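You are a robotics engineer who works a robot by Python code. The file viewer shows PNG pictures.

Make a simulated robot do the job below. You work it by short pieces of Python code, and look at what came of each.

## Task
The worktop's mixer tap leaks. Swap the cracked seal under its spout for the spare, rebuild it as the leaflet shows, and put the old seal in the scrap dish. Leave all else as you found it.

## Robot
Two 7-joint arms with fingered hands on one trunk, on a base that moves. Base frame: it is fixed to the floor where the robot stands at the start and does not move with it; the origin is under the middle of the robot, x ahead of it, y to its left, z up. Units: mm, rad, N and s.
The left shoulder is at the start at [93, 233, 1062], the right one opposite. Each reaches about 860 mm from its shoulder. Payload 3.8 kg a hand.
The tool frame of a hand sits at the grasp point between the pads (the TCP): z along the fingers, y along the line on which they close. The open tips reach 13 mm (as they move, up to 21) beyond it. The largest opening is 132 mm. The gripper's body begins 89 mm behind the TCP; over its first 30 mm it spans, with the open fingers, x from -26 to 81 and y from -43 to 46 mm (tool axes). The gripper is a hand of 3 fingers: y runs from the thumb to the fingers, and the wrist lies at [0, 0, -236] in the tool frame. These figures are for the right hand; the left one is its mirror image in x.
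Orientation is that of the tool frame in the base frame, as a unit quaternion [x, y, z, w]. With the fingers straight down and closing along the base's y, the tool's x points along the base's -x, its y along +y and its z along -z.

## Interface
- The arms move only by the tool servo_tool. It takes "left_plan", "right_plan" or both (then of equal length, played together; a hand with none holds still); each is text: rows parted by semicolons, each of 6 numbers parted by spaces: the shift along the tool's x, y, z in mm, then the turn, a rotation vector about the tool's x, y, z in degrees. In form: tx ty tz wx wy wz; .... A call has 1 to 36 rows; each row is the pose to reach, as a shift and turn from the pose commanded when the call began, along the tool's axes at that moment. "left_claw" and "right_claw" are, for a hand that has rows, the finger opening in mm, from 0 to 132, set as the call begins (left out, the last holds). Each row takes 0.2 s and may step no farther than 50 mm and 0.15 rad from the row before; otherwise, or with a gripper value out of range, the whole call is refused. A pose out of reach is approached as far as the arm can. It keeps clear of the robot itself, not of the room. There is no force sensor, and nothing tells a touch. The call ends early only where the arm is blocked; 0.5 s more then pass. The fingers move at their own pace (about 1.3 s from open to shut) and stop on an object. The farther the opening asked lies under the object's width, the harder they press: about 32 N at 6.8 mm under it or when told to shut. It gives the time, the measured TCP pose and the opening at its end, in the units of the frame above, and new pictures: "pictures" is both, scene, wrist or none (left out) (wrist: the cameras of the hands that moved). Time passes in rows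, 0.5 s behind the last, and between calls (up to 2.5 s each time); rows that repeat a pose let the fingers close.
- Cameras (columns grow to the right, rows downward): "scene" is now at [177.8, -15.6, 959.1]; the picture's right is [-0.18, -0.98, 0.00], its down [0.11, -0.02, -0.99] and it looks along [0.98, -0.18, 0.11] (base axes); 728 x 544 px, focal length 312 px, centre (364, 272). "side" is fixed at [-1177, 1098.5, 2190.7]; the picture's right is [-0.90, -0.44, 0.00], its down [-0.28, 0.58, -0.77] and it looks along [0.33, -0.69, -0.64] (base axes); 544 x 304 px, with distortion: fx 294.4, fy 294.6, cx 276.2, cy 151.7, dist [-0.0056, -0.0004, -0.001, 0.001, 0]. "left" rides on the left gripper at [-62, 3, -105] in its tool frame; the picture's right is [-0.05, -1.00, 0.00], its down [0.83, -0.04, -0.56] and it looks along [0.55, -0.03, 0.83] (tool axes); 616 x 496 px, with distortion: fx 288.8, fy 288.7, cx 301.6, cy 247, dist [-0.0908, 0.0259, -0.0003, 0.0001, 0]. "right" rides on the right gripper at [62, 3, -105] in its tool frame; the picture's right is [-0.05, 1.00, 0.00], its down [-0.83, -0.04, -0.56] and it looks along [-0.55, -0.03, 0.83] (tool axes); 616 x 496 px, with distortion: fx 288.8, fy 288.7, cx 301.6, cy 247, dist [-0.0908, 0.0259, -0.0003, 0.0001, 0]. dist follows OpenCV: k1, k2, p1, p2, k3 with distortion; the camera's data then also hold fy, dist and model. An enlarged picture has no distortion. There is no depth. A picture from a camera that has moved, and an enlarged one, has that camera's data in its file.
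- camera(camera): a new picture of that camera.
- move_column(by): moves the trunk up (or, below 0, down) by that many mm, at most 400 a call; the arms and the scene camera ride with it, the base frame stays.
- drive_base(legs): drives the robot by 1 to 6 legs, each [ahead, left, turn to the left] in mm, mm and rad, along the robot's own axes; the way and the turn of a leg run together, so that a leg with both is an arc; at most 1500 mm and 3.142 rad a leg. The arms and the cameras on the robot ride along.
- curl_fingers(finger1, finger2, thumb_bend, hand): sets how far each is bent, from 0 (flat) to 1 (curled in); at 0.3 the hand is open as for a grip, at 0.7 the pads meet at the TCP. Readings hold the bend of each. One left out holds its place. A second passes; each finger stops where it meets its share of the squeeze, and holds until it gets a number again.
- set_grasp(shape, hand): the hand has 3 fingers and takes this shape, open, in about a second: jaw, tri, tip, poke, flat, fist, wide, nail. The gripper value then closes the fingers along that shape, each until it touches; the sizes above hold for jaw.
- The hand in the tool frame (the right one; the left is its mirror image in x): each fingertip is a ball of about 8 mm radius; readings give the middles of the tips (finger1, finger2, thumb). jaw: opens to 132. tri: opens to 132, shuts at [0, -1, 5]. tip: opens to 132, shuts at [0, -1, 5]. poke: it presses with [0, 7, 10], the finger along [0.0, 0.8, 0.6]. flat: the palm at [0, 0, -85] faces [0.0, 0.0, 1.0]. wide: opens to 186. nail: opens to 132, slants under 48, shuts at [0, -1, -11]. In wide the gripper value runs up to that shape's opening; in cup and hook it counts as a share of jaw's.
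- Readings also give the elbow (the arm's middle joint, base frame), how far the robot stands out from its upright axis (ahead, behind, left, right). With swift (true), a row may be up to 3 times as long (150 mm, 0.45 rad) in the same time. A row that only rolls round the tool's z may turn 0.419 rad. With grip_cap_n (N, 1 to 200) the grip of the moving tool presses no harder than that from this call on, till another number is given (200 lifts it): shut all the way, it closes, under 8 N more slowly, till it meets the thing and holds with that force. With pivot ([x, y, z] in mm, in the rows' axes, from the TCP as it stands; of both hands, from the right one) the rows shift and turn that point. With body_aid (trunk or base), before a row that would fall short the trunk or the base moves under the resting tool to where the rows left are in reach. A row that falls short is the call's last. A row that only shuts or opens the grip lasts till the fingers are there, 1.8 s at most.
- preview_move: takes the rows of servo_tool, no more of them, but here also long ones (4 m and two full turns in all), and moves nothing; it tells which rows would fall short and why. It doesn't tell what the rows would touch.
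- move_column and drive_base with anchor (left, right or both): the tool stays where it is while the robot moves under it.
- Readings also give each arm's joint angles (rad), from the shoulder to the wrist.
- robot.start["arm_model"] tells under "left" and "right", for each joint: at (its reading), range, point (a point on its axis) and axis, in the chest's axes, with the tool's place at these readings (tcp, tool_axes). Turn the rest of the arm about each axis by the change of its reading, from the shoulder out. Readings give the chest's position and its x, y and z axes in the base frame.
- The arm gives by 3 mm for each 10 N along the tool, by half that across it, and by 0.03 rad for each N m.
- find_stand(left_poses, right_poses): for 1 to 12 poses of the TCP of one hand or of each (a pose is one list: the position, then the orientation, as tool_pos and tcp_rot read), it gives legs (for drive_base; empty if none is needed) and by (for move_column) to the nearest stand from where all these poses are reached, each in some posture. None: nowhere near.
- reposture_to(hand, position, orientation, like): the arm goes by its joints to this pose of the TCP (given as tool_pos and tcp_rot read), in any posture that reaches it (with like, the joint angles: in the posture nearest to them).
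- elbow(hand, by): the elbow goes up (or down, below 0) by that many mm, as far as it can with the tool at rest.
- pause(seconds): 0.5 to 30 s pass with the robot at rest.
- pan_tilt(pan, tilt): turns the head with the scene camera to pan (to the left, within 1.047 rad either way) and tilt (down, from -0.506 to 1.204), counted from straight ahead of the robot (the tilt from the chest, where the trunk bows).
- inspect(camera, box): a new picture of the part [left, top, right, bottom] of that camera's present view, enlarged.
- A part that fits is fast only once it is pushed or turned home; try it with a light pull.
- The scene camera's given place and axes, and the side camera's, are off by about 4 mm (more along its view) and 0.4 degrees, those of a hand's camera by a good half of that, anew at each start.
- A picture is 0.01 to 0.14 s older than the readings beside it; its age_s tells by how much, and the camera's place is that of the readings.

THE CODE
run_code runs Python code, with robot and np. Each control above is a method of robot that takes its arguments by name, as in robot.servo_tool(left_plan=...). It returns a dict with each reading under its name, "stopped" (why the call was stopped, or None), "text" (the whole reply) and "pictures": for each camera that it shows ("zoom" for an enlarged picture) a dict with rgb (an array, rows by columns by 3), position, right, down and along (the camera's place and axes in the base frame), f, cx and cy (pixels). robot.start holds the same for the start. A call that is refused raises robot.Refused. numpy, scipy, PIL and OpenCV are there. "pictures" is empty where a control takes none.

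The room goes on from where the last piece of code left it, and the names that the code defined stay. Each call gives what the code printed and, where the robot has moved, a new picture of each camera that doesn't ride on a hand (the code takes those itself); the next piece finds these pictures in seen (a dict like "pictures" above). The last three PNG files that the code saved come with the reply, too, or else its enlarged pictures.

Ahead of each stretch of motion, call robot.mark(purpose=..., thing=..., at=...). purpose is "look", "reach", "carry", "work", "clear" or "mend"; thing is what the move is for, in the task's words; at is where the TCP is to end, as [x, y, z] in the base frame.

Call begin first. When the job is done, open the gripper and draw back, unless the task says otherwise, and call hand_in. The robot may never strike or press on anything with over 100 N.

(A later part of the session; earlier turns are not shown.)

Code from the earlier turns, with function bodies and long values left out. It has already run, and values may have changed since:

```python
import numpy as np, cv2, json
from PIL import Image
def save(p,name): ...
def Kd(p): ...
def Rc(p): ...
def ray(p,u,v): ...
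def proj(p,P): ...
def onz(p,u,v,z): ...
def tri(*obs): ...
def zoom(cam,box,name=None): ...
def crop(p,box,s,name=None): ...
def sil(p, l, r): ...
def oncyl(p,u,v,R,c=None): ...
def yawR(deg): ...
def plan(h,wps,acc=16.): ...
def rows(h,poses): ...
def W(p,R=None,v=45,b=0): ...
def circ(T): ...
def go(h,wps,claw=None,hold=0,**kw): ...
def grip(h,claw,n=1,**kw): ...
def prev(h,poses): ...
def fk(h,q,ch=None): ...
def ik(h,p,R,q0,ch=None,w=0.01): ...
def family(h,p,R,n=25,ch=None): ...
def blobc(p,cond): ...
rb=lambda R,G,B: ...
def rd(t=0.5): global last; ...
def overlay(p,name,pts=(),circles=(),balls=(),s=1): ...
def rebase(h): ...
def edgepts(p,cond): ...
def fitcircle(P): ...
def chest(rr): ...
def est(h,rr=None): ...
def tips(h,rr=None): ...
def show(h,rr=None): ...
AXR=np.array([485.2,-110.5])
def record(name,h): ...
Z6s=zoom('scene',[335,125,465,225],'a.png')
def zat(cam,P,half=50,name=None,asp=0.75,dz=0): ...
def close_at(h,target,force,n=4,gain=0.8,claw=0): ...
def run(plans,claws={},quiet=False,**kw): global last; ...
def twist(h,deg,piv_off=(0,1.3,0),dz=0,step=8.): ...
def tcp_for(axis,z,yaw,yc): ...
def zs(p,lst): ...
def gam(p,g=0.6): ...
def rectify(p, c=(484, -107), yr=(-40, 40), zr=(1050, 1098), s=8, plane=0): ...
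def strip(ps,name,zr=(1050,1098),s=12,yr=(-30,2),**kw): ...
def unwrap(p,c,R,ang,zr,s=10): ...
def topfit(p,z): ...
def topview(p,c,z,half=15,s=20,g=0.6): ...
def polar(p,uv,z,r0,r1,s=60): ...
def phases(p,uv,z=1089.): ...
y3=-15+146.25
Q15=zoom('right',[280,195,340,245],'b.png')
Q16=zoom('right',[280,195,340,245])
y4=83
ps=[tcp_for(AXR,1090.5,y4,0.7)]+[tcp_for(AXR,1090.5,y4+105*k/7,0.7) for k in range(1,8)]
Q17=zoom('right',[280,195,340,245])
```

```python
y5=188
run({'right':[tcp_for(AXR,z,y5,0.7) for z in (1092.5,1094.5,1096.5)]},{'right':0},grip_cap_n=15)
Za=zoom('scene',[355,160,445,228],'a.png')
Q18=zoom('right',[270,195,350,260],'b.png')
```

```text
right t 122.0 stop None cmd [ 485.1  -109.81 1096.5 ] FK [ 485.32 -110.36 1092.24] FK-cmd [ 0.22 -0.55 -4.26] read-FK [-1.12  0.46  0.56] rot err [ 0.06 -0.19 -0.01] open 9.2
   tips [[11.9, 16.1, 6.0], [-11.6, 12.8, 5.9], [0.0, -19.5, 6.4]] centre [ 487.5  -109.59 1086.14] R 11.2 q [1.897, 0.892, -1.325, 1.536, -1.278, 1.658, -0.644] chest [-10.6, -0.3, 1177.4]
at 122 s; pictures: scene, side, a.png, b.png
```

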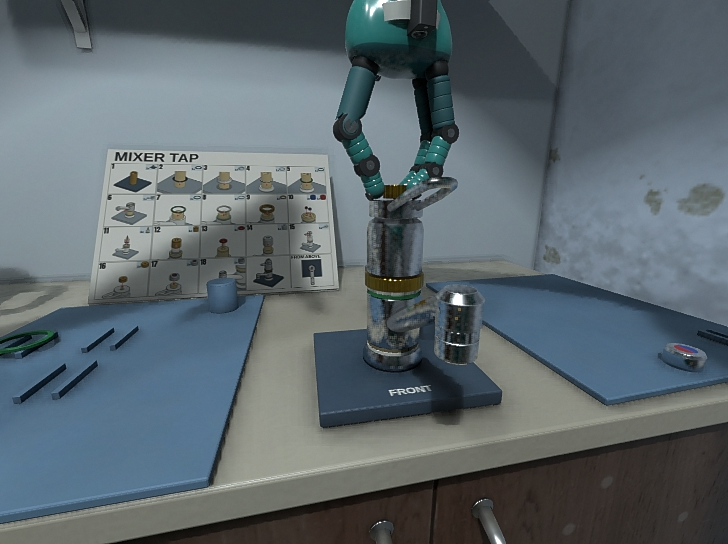

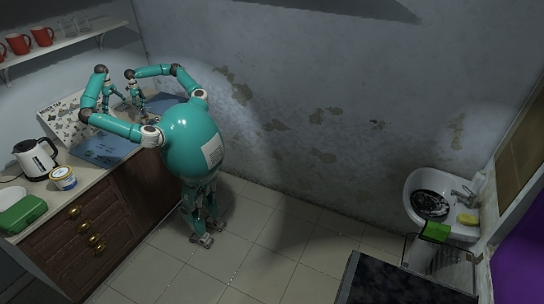

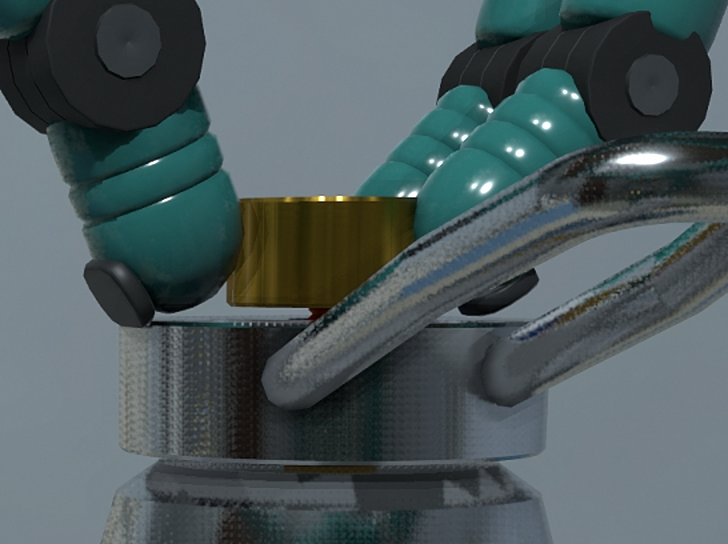

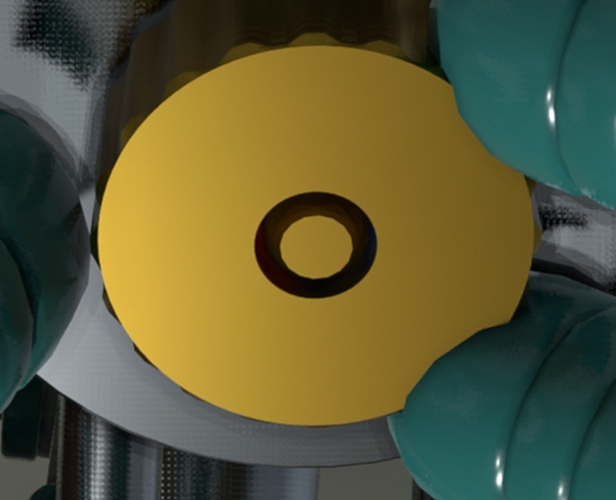

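```python
robot.mark(purpose='reach',thing='brass nut on the lever',at=[485,-112,1097])
run({'right':[tcp_for(AXR,z,y5,1.0) for z in (1093,1093,1093,1097,1100)]},{'right':33},quiet=True)
ps=[tcp_for(AXR,1100,y5+(-15-y5)*k/9,1.4) for k in range(1,10)]+[tcp_for(AXR,1097,-15,1.4)]
run({'right':ps},{'right':26},quiet=True)
Za=zoom('scene',[355,160,445,228],'a.png')
grip('right',0,grip_cap_n=40)
robot.mark(purpose='work',thing='brass nut on the lever',at=[485,-112,1097])
run({'right':[tcp_for(AXR,z,-15,1.4) for z in (1094,1091,1088,1086)]})
Zb=zoom('scene',[355,160,445,228],'b.png')
Q19=zoom('right',[280,195,340,245],'c.png')
```

```text
right t 127.7 stop None cmd [ 484.84 -111.85 1097.  ] FK [ 485.07 -110.37 1098.59] FK-cmd [0.23 1.48 1.59] read-FK [-1.37 -1.23  0.31] rot err [-0.07  0.11  0.19] open 14.1
   tips [[11.8, 10.2, 2.9], [-11.8, 12.0, 3.7], [0.7, -9.5, 1.2]] centre [ 486.64 -106.48 1095.99] R 5.7 q [2.171, 0.902, -1.731, 1.525, -1.037, 1.445, 2.789] chest [-10.4, 0.2, 1177.7]
right t 128.7 stop None cmd [ 484.84 -111.85 1086.  ] FK [ 483.51 -110.55 1098.09] FK-cmd [-1.32  1.3  12.09] read-FK [ 1.09  0.45 -0.39] rot err [ 0.06 -0.49  0.16] open 14.1
   tips [[11.2, 9.6, 3.9], [-11.8, 12.0, 3.7], [0.7, -9.5, 1.2]] centre [ 485.53 -107.06 1095.17] R 5.5 q [2.168, 0.904, -1.731, 1.531, -1.045, 1.435, 2.793] chest [-13.4, -0.1, 1177.7]
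at 129 s; pictures: scene, side, a.png, b.png, c.png
```

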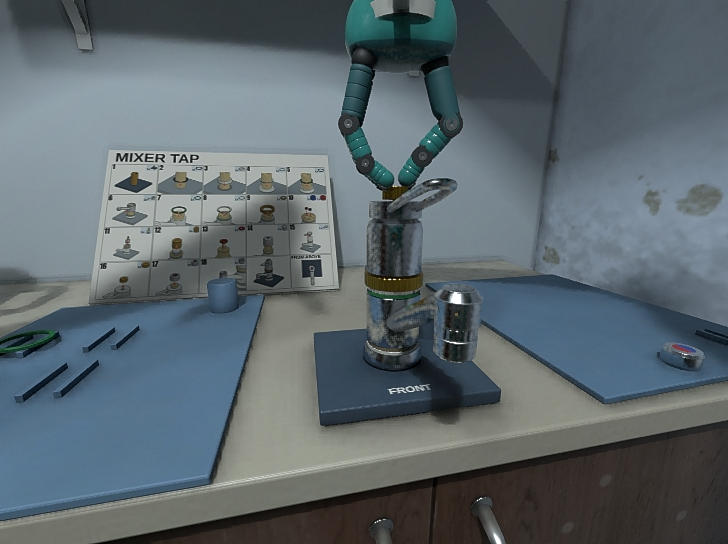

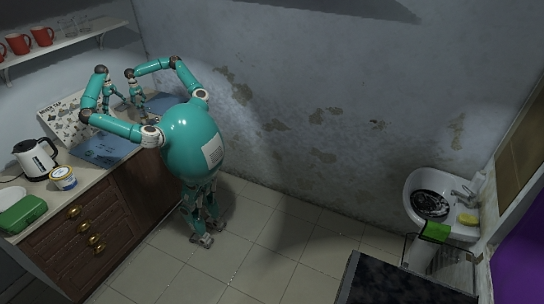

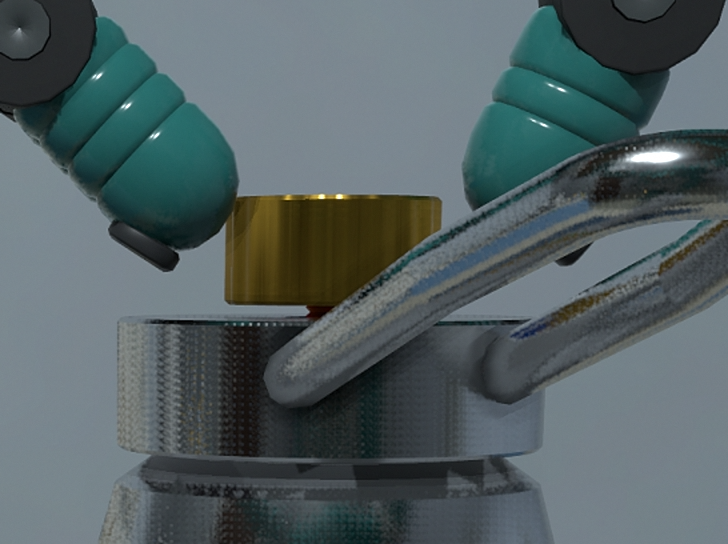

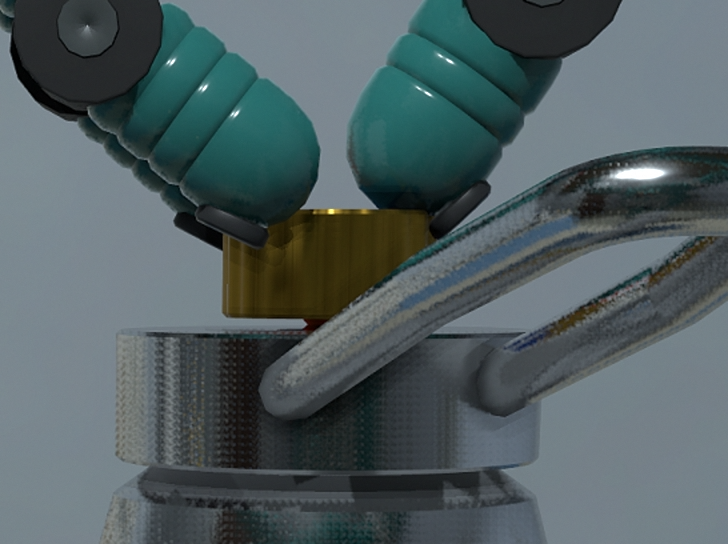

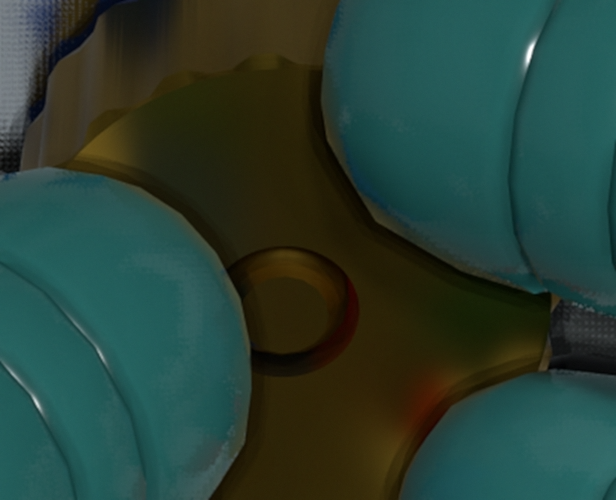

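```python
ps=[tcp_for(AXR,1085.5,-15+120*k/8,1.6) for k in range(1,9)]
run({'right':ps})
Zc=zoom('scene',[355,160,445,228],'a.png')
Q20=zoom('right',[280,195,340,245])
Image.fromarray(np.hstack([gam(Q19,0.45),gam(Q20,0.45)])).save('b.png')
strip([Z6s,Za,Zb,Zc],'c.png',s=9,yr=(-29,15))
```

```text
right t 130.8 stop None cmd [ 486.75 -110.09 1085.5 ] FK [ 486.07 -112.28 1098.2 ] FK-cmd [-0.68 -2.19 12.7 ] read-FK [-0.07 -0.62  0.6 ] rot err [-0.11 -0.4  -0.36] open 14.2
   tips [[11.2, 9.6, 3.9], [-11.8, 12.0, 3.7], [0.7, -9.5, 1.2]] centre [ 482.07 -112.28 1095.24] R 5.5 q [1.995, 0.901, -1.477, 1.513, -1.194, 1.58, 0.763] chest [-14.5, -0.2, 1178.4]
at 131 s; pictures: scene, side, a.png, b.png, c.png
```

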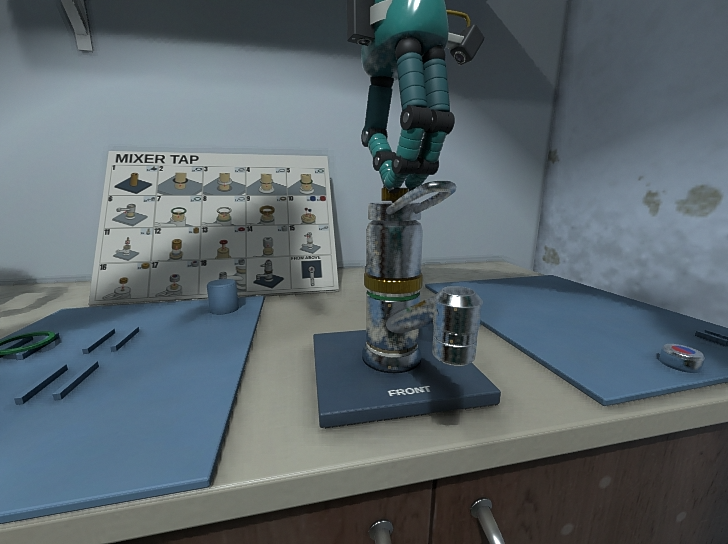

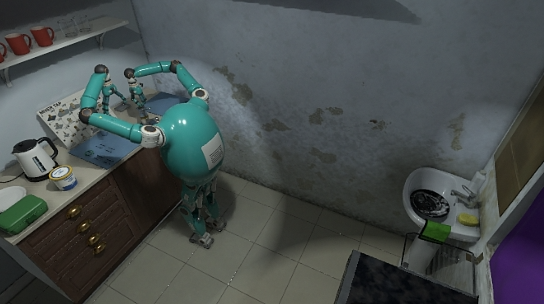

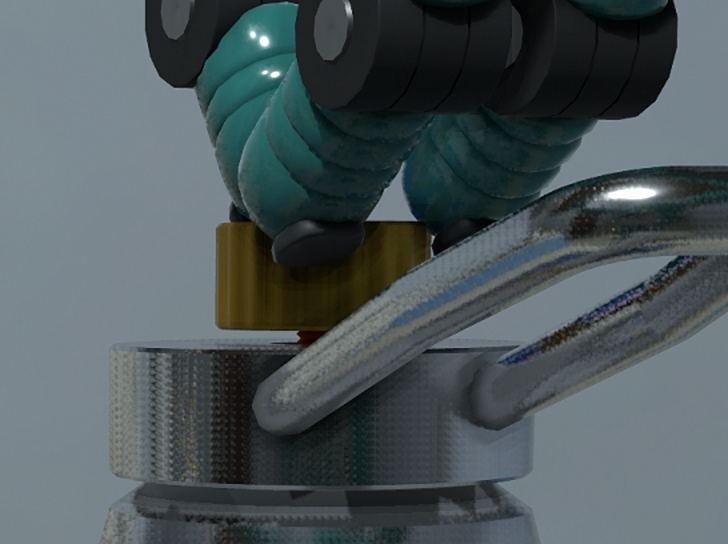

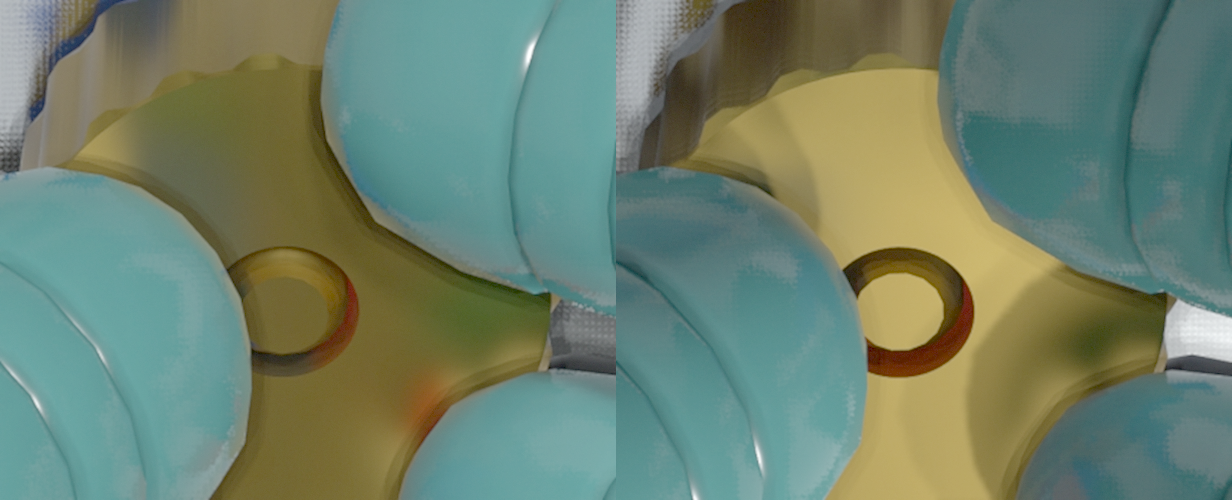

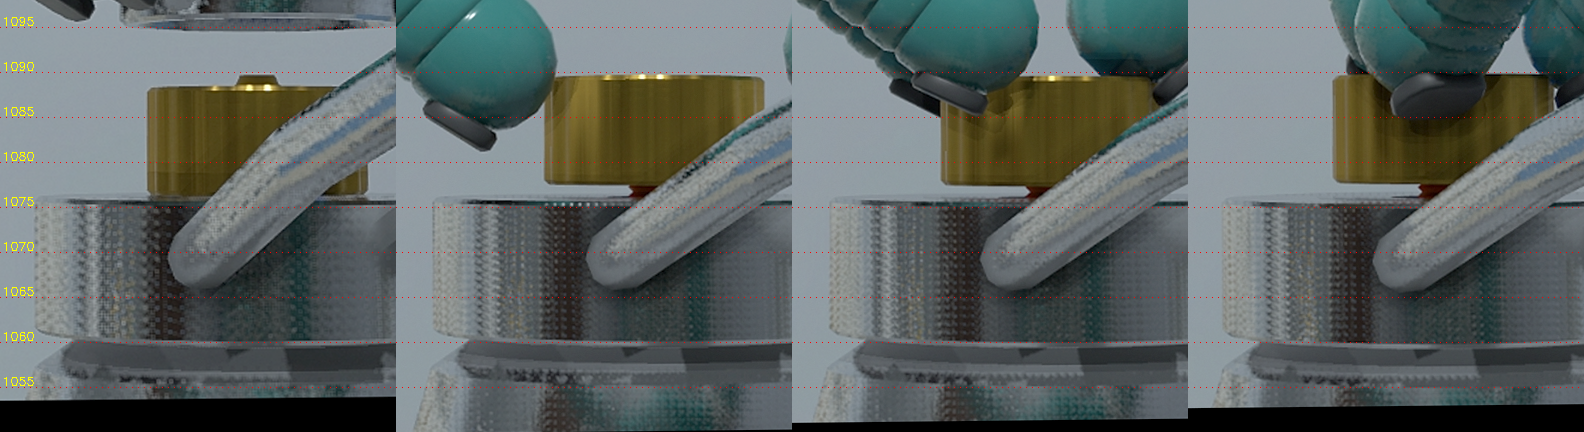

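```python
ps=[tcp_for(AXR,1086+k/11,105+190*k/11,1.6) for k in range(1,12)]
run({'right':ps})
Zd=zoom('scene',[355,160,445,228],'a.png')
Q21=zoom('right',[280,195,340,245])
Image.fromarray(np.hstack([gam(Q20,0.45),gam(Q21,0.45)])).save('b.png')
strip([Z6s,Zc,Zd],'c.png',s=12,yr=(-29,15))
```

```text
right t 133.5 stop None cmd [ 483.75 -111.18 1087.  ] FK [ 484.51 -109.62 1100.  ] FK-cmd [ 0.76  1.55 13.  ] read-FK [-0.61  0.82 -0.5 ] rot err [ 0.47 -0.91 -0.19] open 14.2
   tips [[11.2, 9.6, 3.9], [-11.9, 12.6, 4.0], [0.7, -9.5, 1.2]] centre [ 488.73 -109.07 1097.04] R 5.7 q [1.819, 0.873, -1.183, 1.534, -1.354, 1.74, -2.489] chest [-13.1, 0.4, 1178.8]
at 133 s; pictures: scene, side, a.png, b.png, c.png
```

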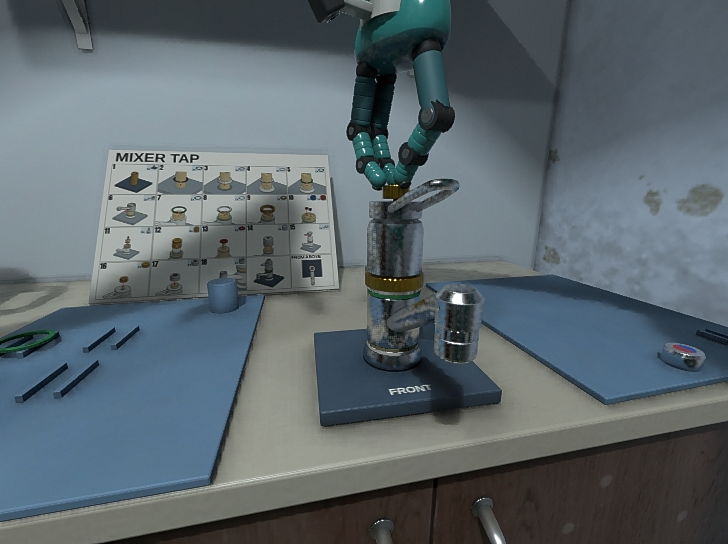

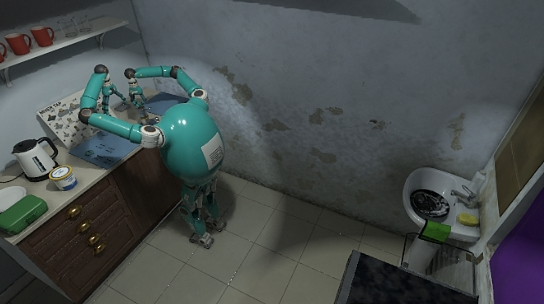

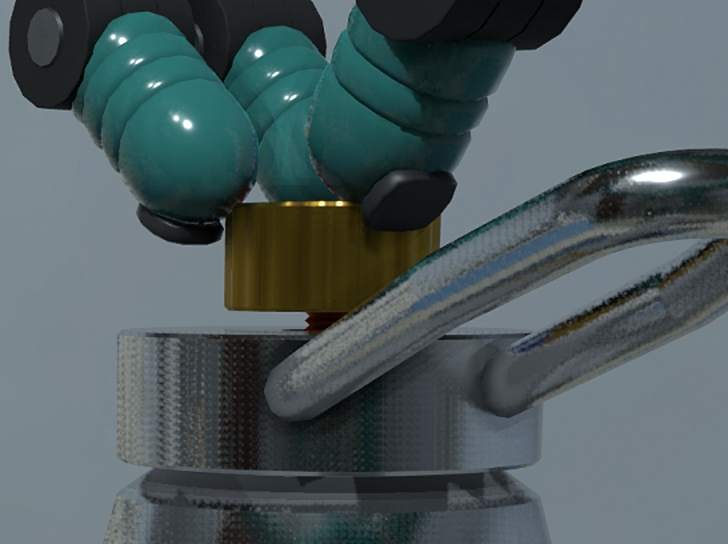

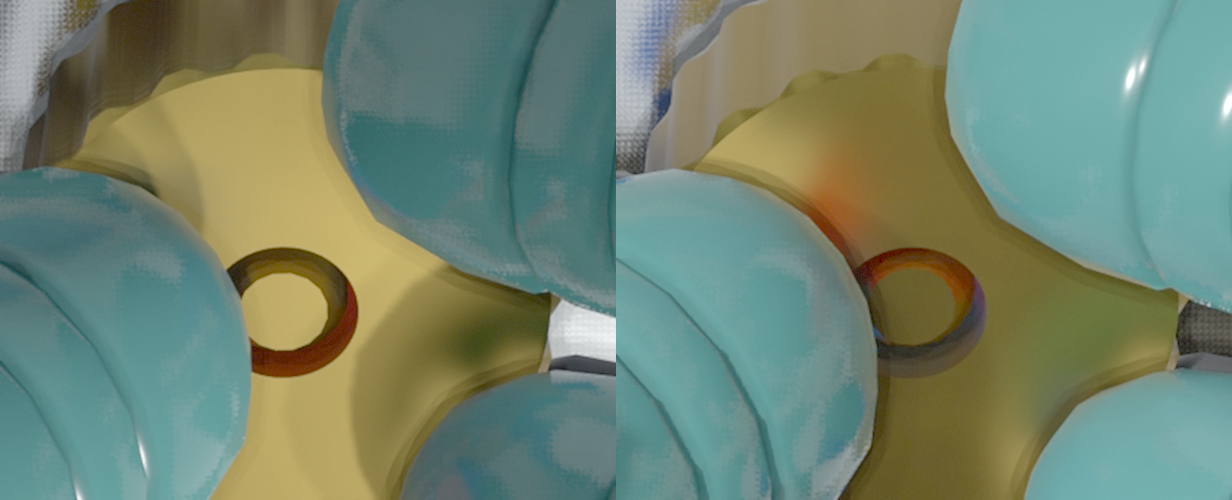

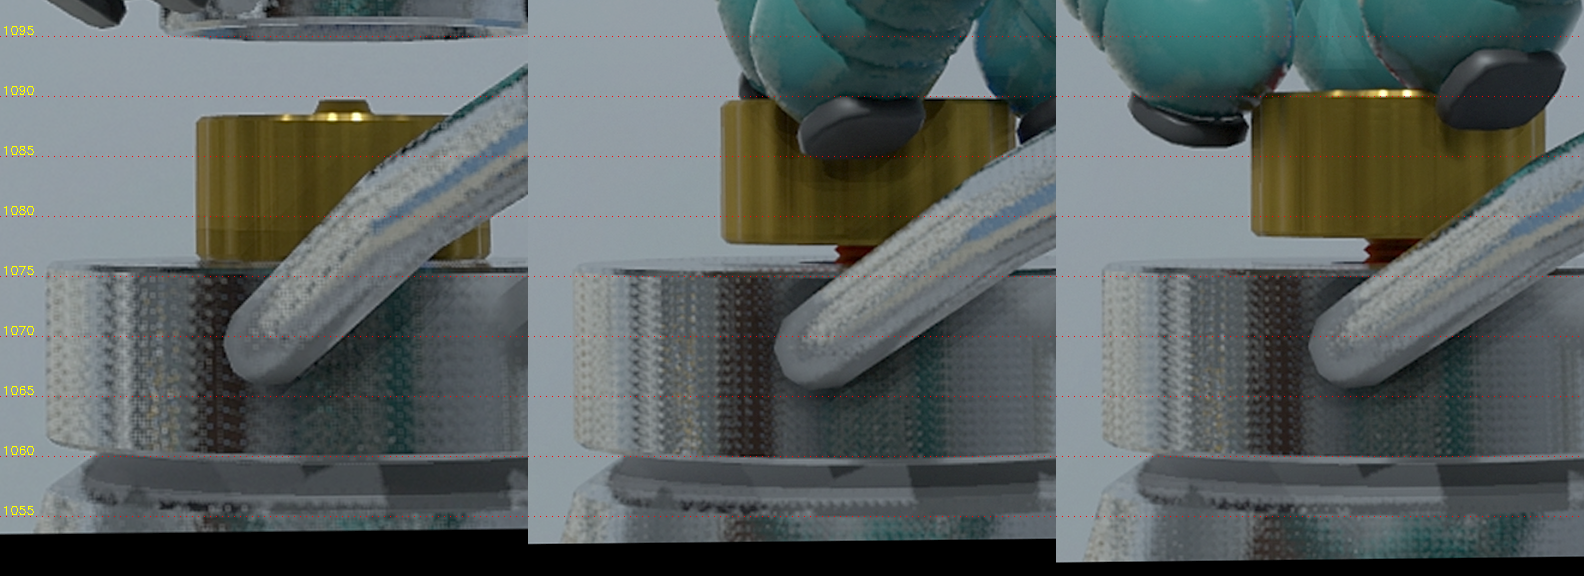

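```python
def rewind(yfrom,yto,z,yc,n=None):
    n=n or int(np.ceil(abs(yto-yfrom)/22.5));return [tcp_for(AXR,z,yfrom+(yto-yfrom)*k/n,yc) for k in range(1,n+1)]
robot.mark(purpose='reach',thing='brass nut on the lever',at=[485,-112,1092])
run({'right':[tcp_for(AXR,z,295,1.6) for z in (1093,1099,1102)]},quiet=True)
run({'right':[tcp_for(AXR,1102,295,1.6)]+rewind(295,-15,1102,1.4)+[tcp_for(AXR,z,-15,1.4) for z in (1098,1094,1092.2)]},{'right':30})
grip('right',0,grip_cap_n=25)
Za=zoom('scene',[355,160,445,228],'a.png')
robot.mark(purpose='work',thing='brass nut on the lever',at=[485,-112,1096])
run({'right':[tcp_for(AXR,z,-15,1.4) for z in (1094,1096)]})
Zb=zoom('scene',[355,160,445,228],'b.png')
Q22=zoom('right',[280,200,340,250],'c.png')
```

```text
right t 139.0 stop None cmd [ 484.84 -111.85 1092.2 ] FK [ 482.58 -110.66 1093.9 ] FK-cmd [-2.25  1.2   1.7 ] read-FK [ 0.52 -1.84 -0.9 ] rot err [-0.03 -0.04 -0.12] open 30.2
   tips [[11.6, 23.7, 5.0], [-12.1, 23.1, 5.0], [-0.7, -23.5, 3.9]] centre [ 482.67 -109.19 1089.27] R 17.0 q [2.169, 0.899, -1.763, 1.536, -1.031, 1.412, 2.789] chest [-13.7, 1.1, 1180.9]
right t 140.1 stop None cmd [ 484.84 -111.85 1092.2 ] FK [ 482.75 -110.66 1093.61] FK-cmd [-2.09  1.2   1.41] read-FK [ 0.35 -2.04 -1.01] rot err [-0.03 -0.02 -0.12] open 16.2
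   tips [[11.4, 14.2, 5.9], [-12.6, 15.3, 4.9], [-0.1, -15.5, 3.9]] centre [ 484.42 -109.04 1088.71] R 9.5 q [2.169, 0.899, -1.763, 1.536, -1.031, 1.412, 2.789] chest [-13.5, 1.1, 1180.8]
right t 141.0 stop None cmd [ 484.84 -111.85 1096.  ] FK [ 482.95 -111.2  1095.13] FK-cmd [-1.89  0.65 -0.87] read-FK [ 1.25 -2.5  -1.13] rot err [-0.01 -0.07 -0.13] open 15.7
   tips [[11.4, 14.2, 5.9], [-12.6, 15.3, 4.9], [-0.1, -15.5, 3.9]] centre [ 484.62 -109.58 1090.23] R 9.5 q [2.171, 0.901, -1.761, 1.536, -1.031, 1.415, 2.789] chest [-13.2, 0.9, 1180.8]
at 141 s; pictures: scene, side, a.png, b.png, c.png
```

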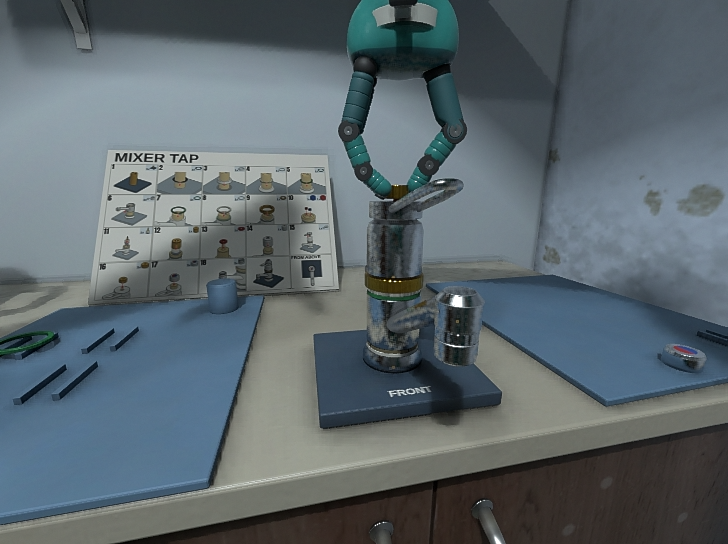

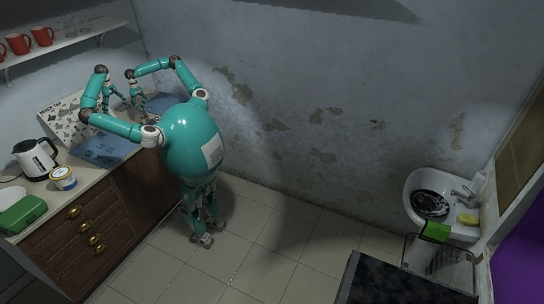

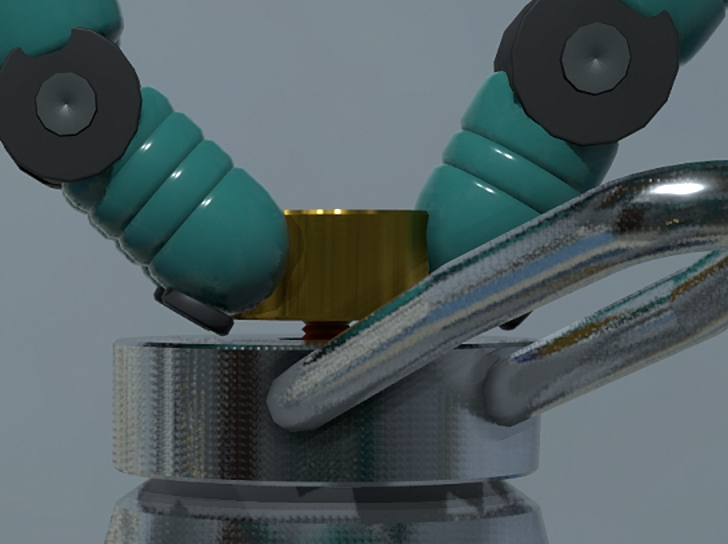

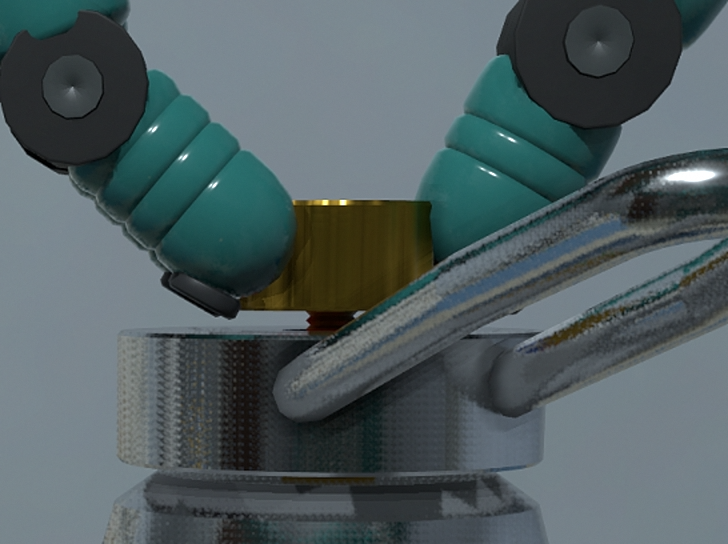

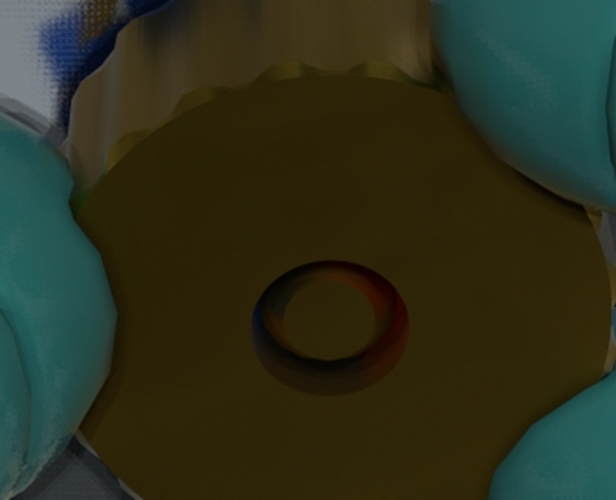

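```python
ps=[tcp_for(AXR,z,-15,1.4) for z in (1092,1089,1087.5)]+[tcp_for(AXR,1087.5,-15+60*k/5,1.4) for k in range(1,6)]
run({'right':ps},{'right':0},grip_cap_n=32)
Zb=zoom('scene',[355,160,485,258],'a.png')
Q23=zoom('right',[280,200,340,250])
Image.fromarray(np.hstack([gam(Q22,0.45),gam(Q23,0.45)])).save('b.png')
```

```text
right t 143.1 stop None cmd [ 486.19 -111.49 1087.5 ] FK [ 486.97 -112.69 1090.96] FK-cmd [ 0.78 -1.2   3.46] read-FK [-0.07  0.19 -0.96] rot err [ 0.13  0.03 -0.09] open 16.0
   tips [[11.4, 14.2, 5.9], [-11.6, 15.4, 5.7], [0.0, -15.7, 3.2]] centre [ 486.31 -110.91 1086.03] R 9.4 q [2.091, 0.911, -1.63, 1.527, -1.108, 1.487, 1.772] chest [-11.3, 0.1, 1177.1]
at 143 s; pictures: scene, side, a.png, b.png
```

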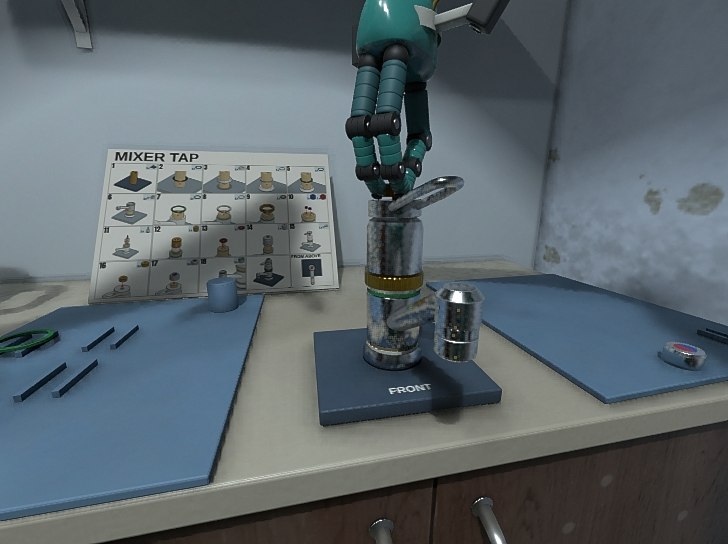

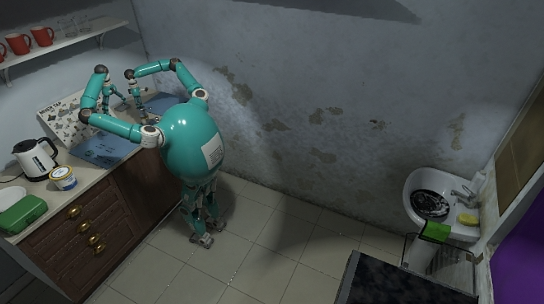

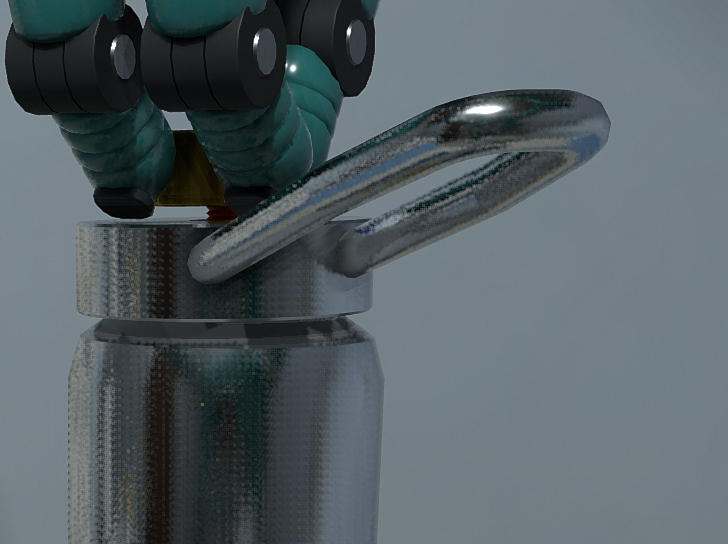

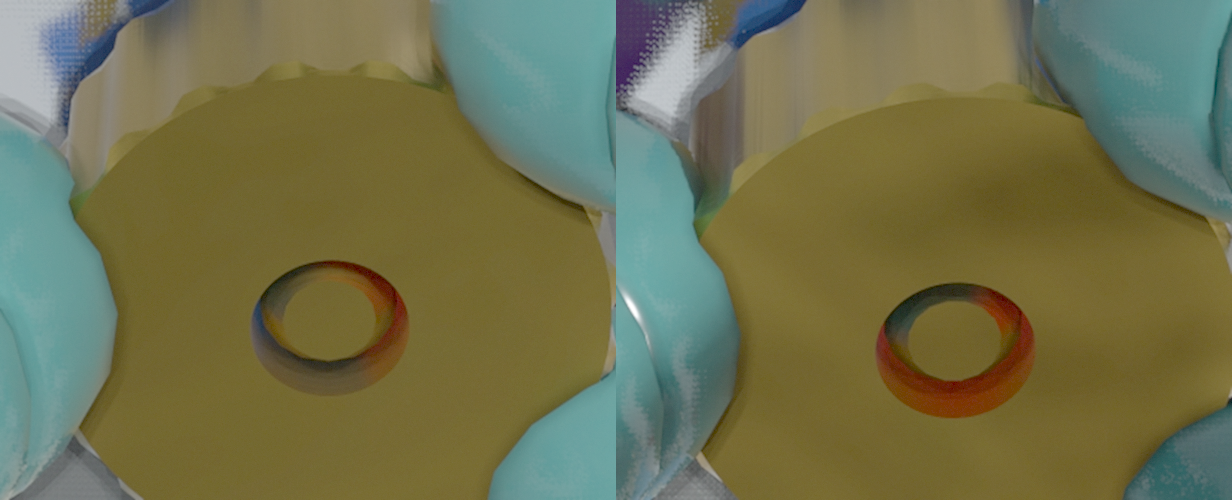

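```python
ps=[tcp_for(AXR,1087.8+0.8*k/12,45+250*k/12,1.4) for k in range(1,13)]
run({'right':ps})
Za=zoom('scene',[355,160,485,258],'a.png')
Q24=zoom('right',[280,200,340,250])
run({'right':[tcp_for(AXR,z,295,1.4) for z in (1092,1095,1097)]})
Zb=zoom('scene',[355,160,485,258],'b.png')
Q25=zoom('right',[280,200,340,250])
Image.fromarray(np.hstack([gam(Q24,0.45),gam(Q25,0.45)])).save('c.png')
```

```text
right t 145.9 stop None cmd [ 483.93 -111.09 1088.6 ] FK [ 483.67 -110.79 1091.54] FK-cmd [-0.26  0.3   2.94] read-FK [0.13 0.99 1.06] rot err [ 0.28 -0.08  0.28] open 15.9
   tips [[11.4, 14.2, 5.9], [-11.6, 15.4, 5.7], [0.0, -15.7, 3.2]] centre [ 485.57 -110.73 1086.62] R 9.4 q [1.826, 0.878, -1.213, 1.539, -1.337, 1.723, -2.499] chest [-11.6, 0.1, 1177.3]
right t 146.9 stop None cmd [ 483.93 -111.09 1097.  ] FK [ 483.75 -110.76 1092.85] FK-cmd [-0.18  0.33 -4.15] read-FK [-0.35  0.06  1.25] rot err [0.21 0.2  0.17] open 15.5
   tips [[11.4, 14.2, 5.9], [-11.6, 15.4, 5.7], [-0.1, -16.5, 2.7]] centre [ 485.22 -110.92 1088.08] R 9.8 q [1.829, 0.876, -1.211, 1.534, -1.333, 1.73, -2.498] chest [-10.9, -0.0, 1177.2]
at 147 s; pictures: scene, side, a.png, b.png, c.png
```

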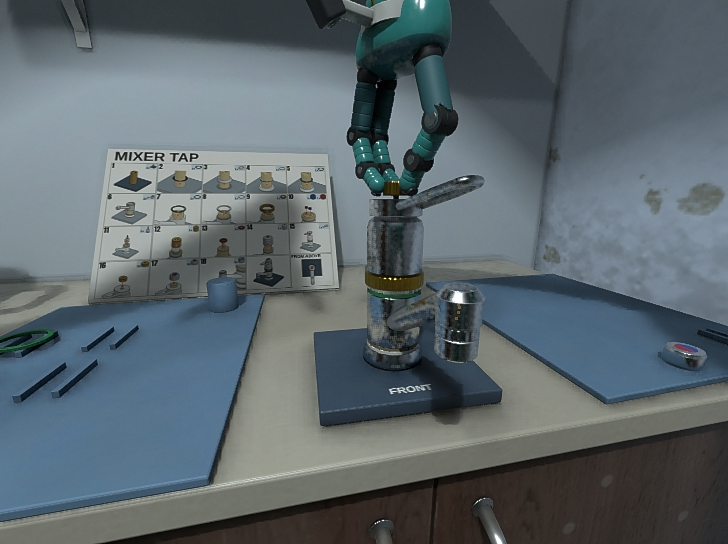

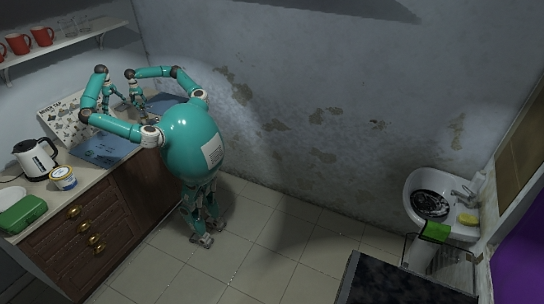

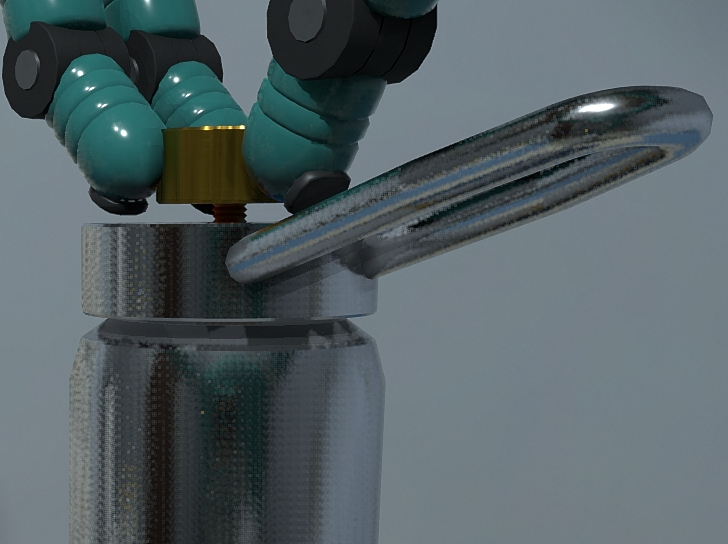

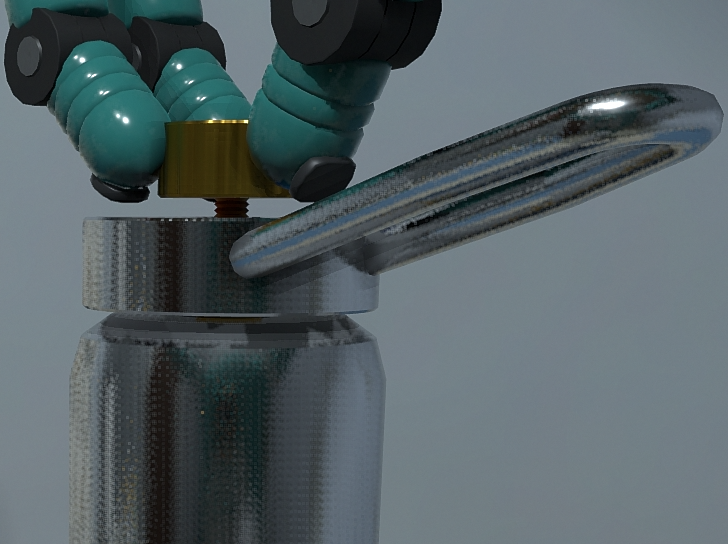

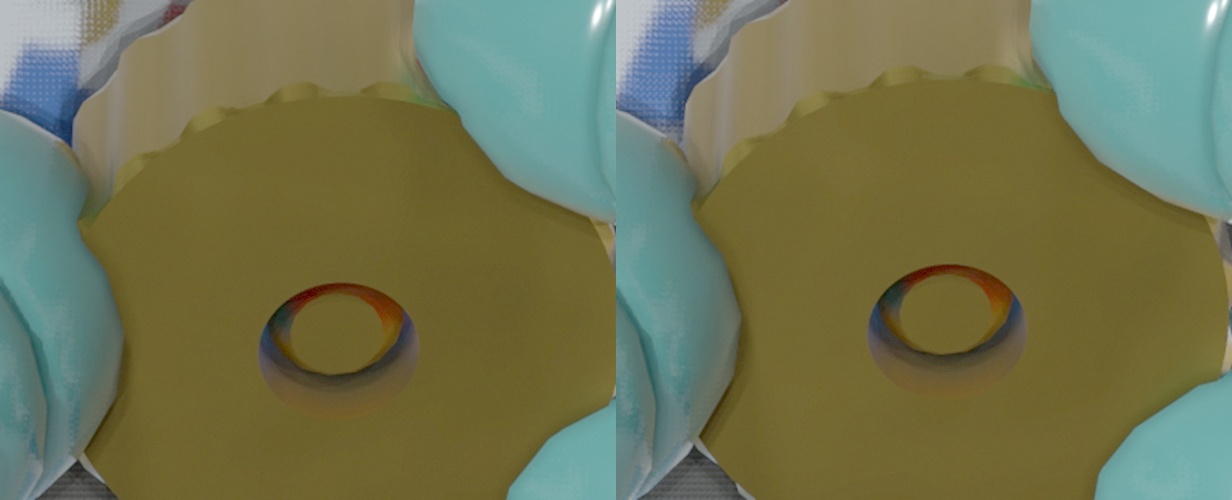

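```python
def nut_stroke(z,push=5.5,yfrom=295,y0=-15,y1=295):
    robot.mark(purpose='reach',thing='brass nut on the lever',at=[485,-112,z])
    run({'right':[tcp_for(AXR,z,yfrom,1.4)]*2+rewind(yfrom,y0,z+0.5,1.4)},{'right':29},quiet=True)
    robot.mark(purpose='work',thing='brass nut on the lever',at=[484,-111,z+1])
    run({'right':[tcp_for(AXR,z,y0,1.4)]*2},{'right':0},grip_cap_n=32,quiet=True)
    n=15
    run({'right':[tcp_for(AXR,z-push/2,y0,1.4),tcp_for(AXR,z-push,y0,1.4)]+[tcp_for(AXR,z-push+0.9*k/n,y0+(y1-y0)*k/n,1.4) for k in range(1,n+1)]})
    Q=zoom('right',[280,200,340,250])
    run({'right':[tcp_for(AXR,z+k,y1,1.4) for k in (-1,2,4.5)]})
    return Q
Q26=nut_stroke(1093.5)
Zb=zoom('scene',[355,160,505,272],'a.png')
Q27=zoom('right',[280,200,340,250])
Image.fromarray(np.hstack([gam(Q26,0.45),gam(Q27,0.45)])).save('c.png')
```

```text
right t 155.8 stop None cmd [ 483.93 -111.09 1088.9 ] FK [ 483.57 -112.67 1094.07] FK-cmd [-0.36 -1.58  5.17] read-FK [ 0.33  0.87 -1.97] rot err [ 0.07 -0.28 -0.26] open 17.0
   tips [[11.7, 13.5, 3.8], [-11.9, 16.1, 5.4], [0.0, -15.1, 2.2]] centre [ 486.21 -113.1  1090.29] R 9.4 q [1.817, 0.873, -1.206, 1.534, -1.346, 1.73, -2.492] chest [-13.3, -1.0, 1179.2]
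right t 156.7 stop None cmd [ 483.93 -111.09 1098.  ] FK [ 484.13 -111.99 1095.74] FK-cmd [ 0.2  -0.89 -2.26] read-FK [ 0.67  0.19 -1.74] rot err [-0.17  0.02 -0.08] open 16.9
   tips [[11.5, 14.3, 4.3], [-11.9, 16.1, 5.4], [0.0, -15.1, 2.2]] centre [ 486.73 -112.1  1091.77] R 9.5 q [1.822, 0.871, -1.206, 1.529, -1.342, 1.738, -2.496] chest [-12.0, -0.1, 1179.6]
at 157 s; pictures: scene, side, a.png, c.png
```

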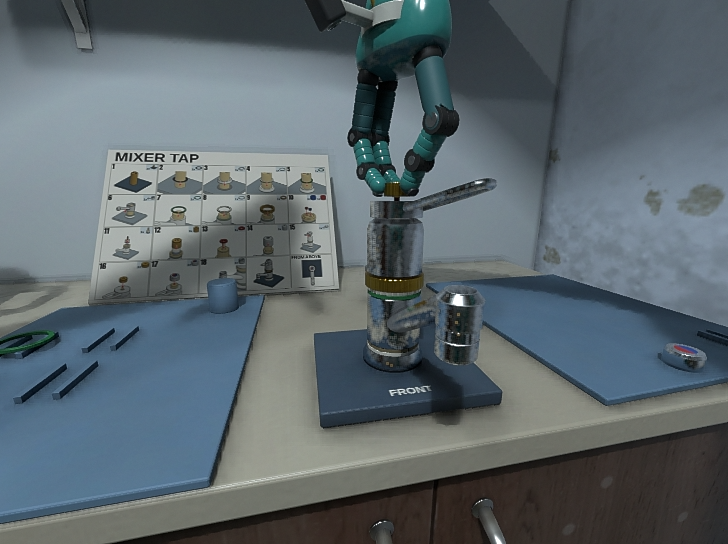

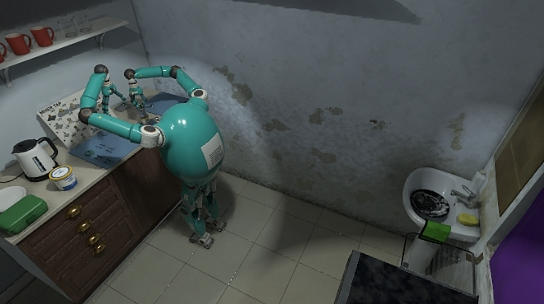

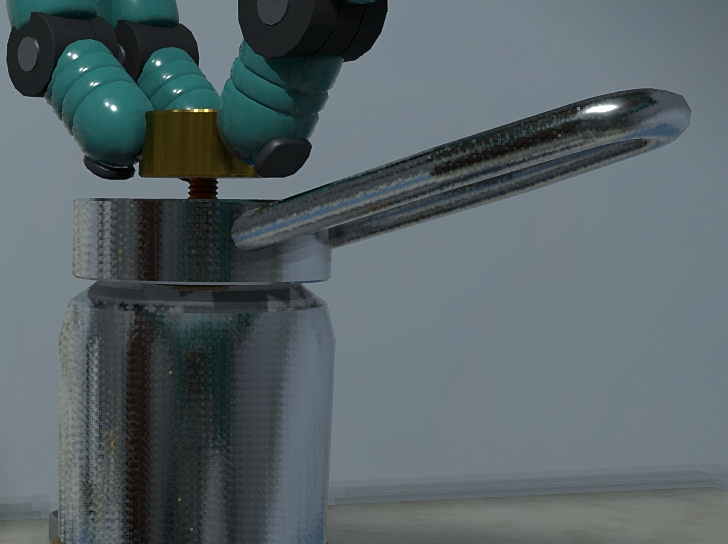

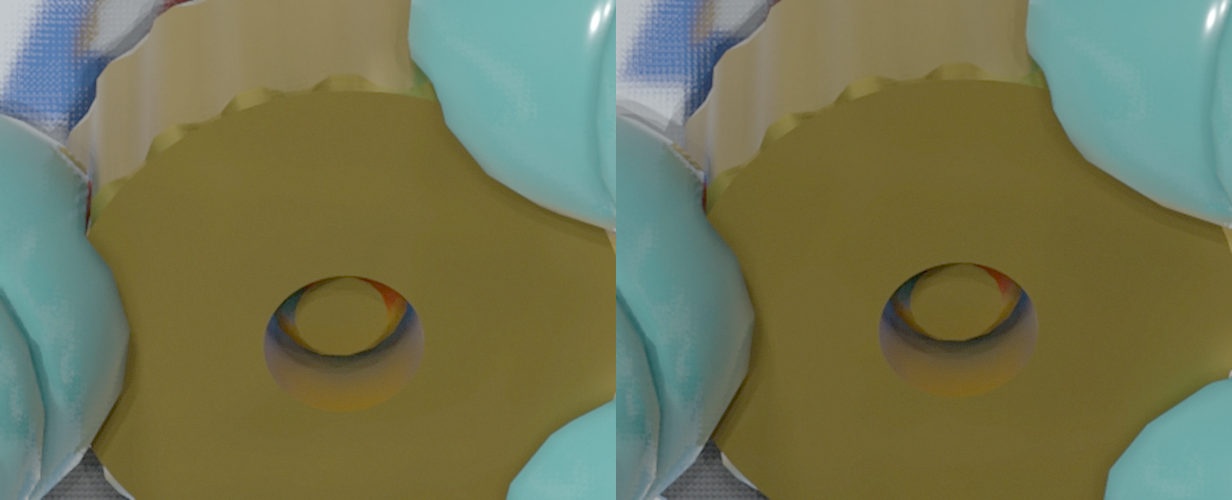

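```python
Q26=nut_stroke(1094.2,push=7)
Zb=zoom('scene',[355,160,505,272],'a.png')
Q27=zoom('right',[280,200,340,250])
Image.fromarray(np.hstack([gam(Q26,0.45),gam(Q27,0.45)])).save('c.png')
```

```text
right t 165.7 stop None cmd [ 483.93 -111.09 1088.1 ] FK [ 483.81 -112.06 1092.67] FK-cmd [-0.12 -0.97  4.57] read-FK [-0.31 -0.04  0.13] rot err [ 0.37 -0.26 -0.19] open 15.8
   tips [[12.2, 13.4, 4.9], [-11.6, 14.2, 5.1], [0.4, -16.1, 2.7]] centre [ 484.99 -111.64 1088.46] R 9.3 q [1.831, 0.883, -1.223, 1.541, -1.333, 1.714, -2.494] chest [-12.1, -0.4, 1178.3]
right t 166.5 stop None cmd [ 483.93 -111.09 1098.7 ] FK [ 482.8  -112.26 1099.9 ] FK-cmd [-1.13 -1.17  1.2 ] read-FK [ 1.    0.16 -1.5 ] rot err [-0.07 -0.11 -0.17] open 15.7
   tips [[12.2, 13.4, 4.9], [-11.6, 14.2, 5.1], [0.4, -16.1, 2.7]] centre [ 483.97 -111.86 1095.68] R 9.3 q [1.845, 0.88, -1.22, 1.532, -1.325, 1.733, -2.494] chest [-11.8, -0.4, 1178.3]
at 167 s; pictures: scene, side, a.png, c.png
```

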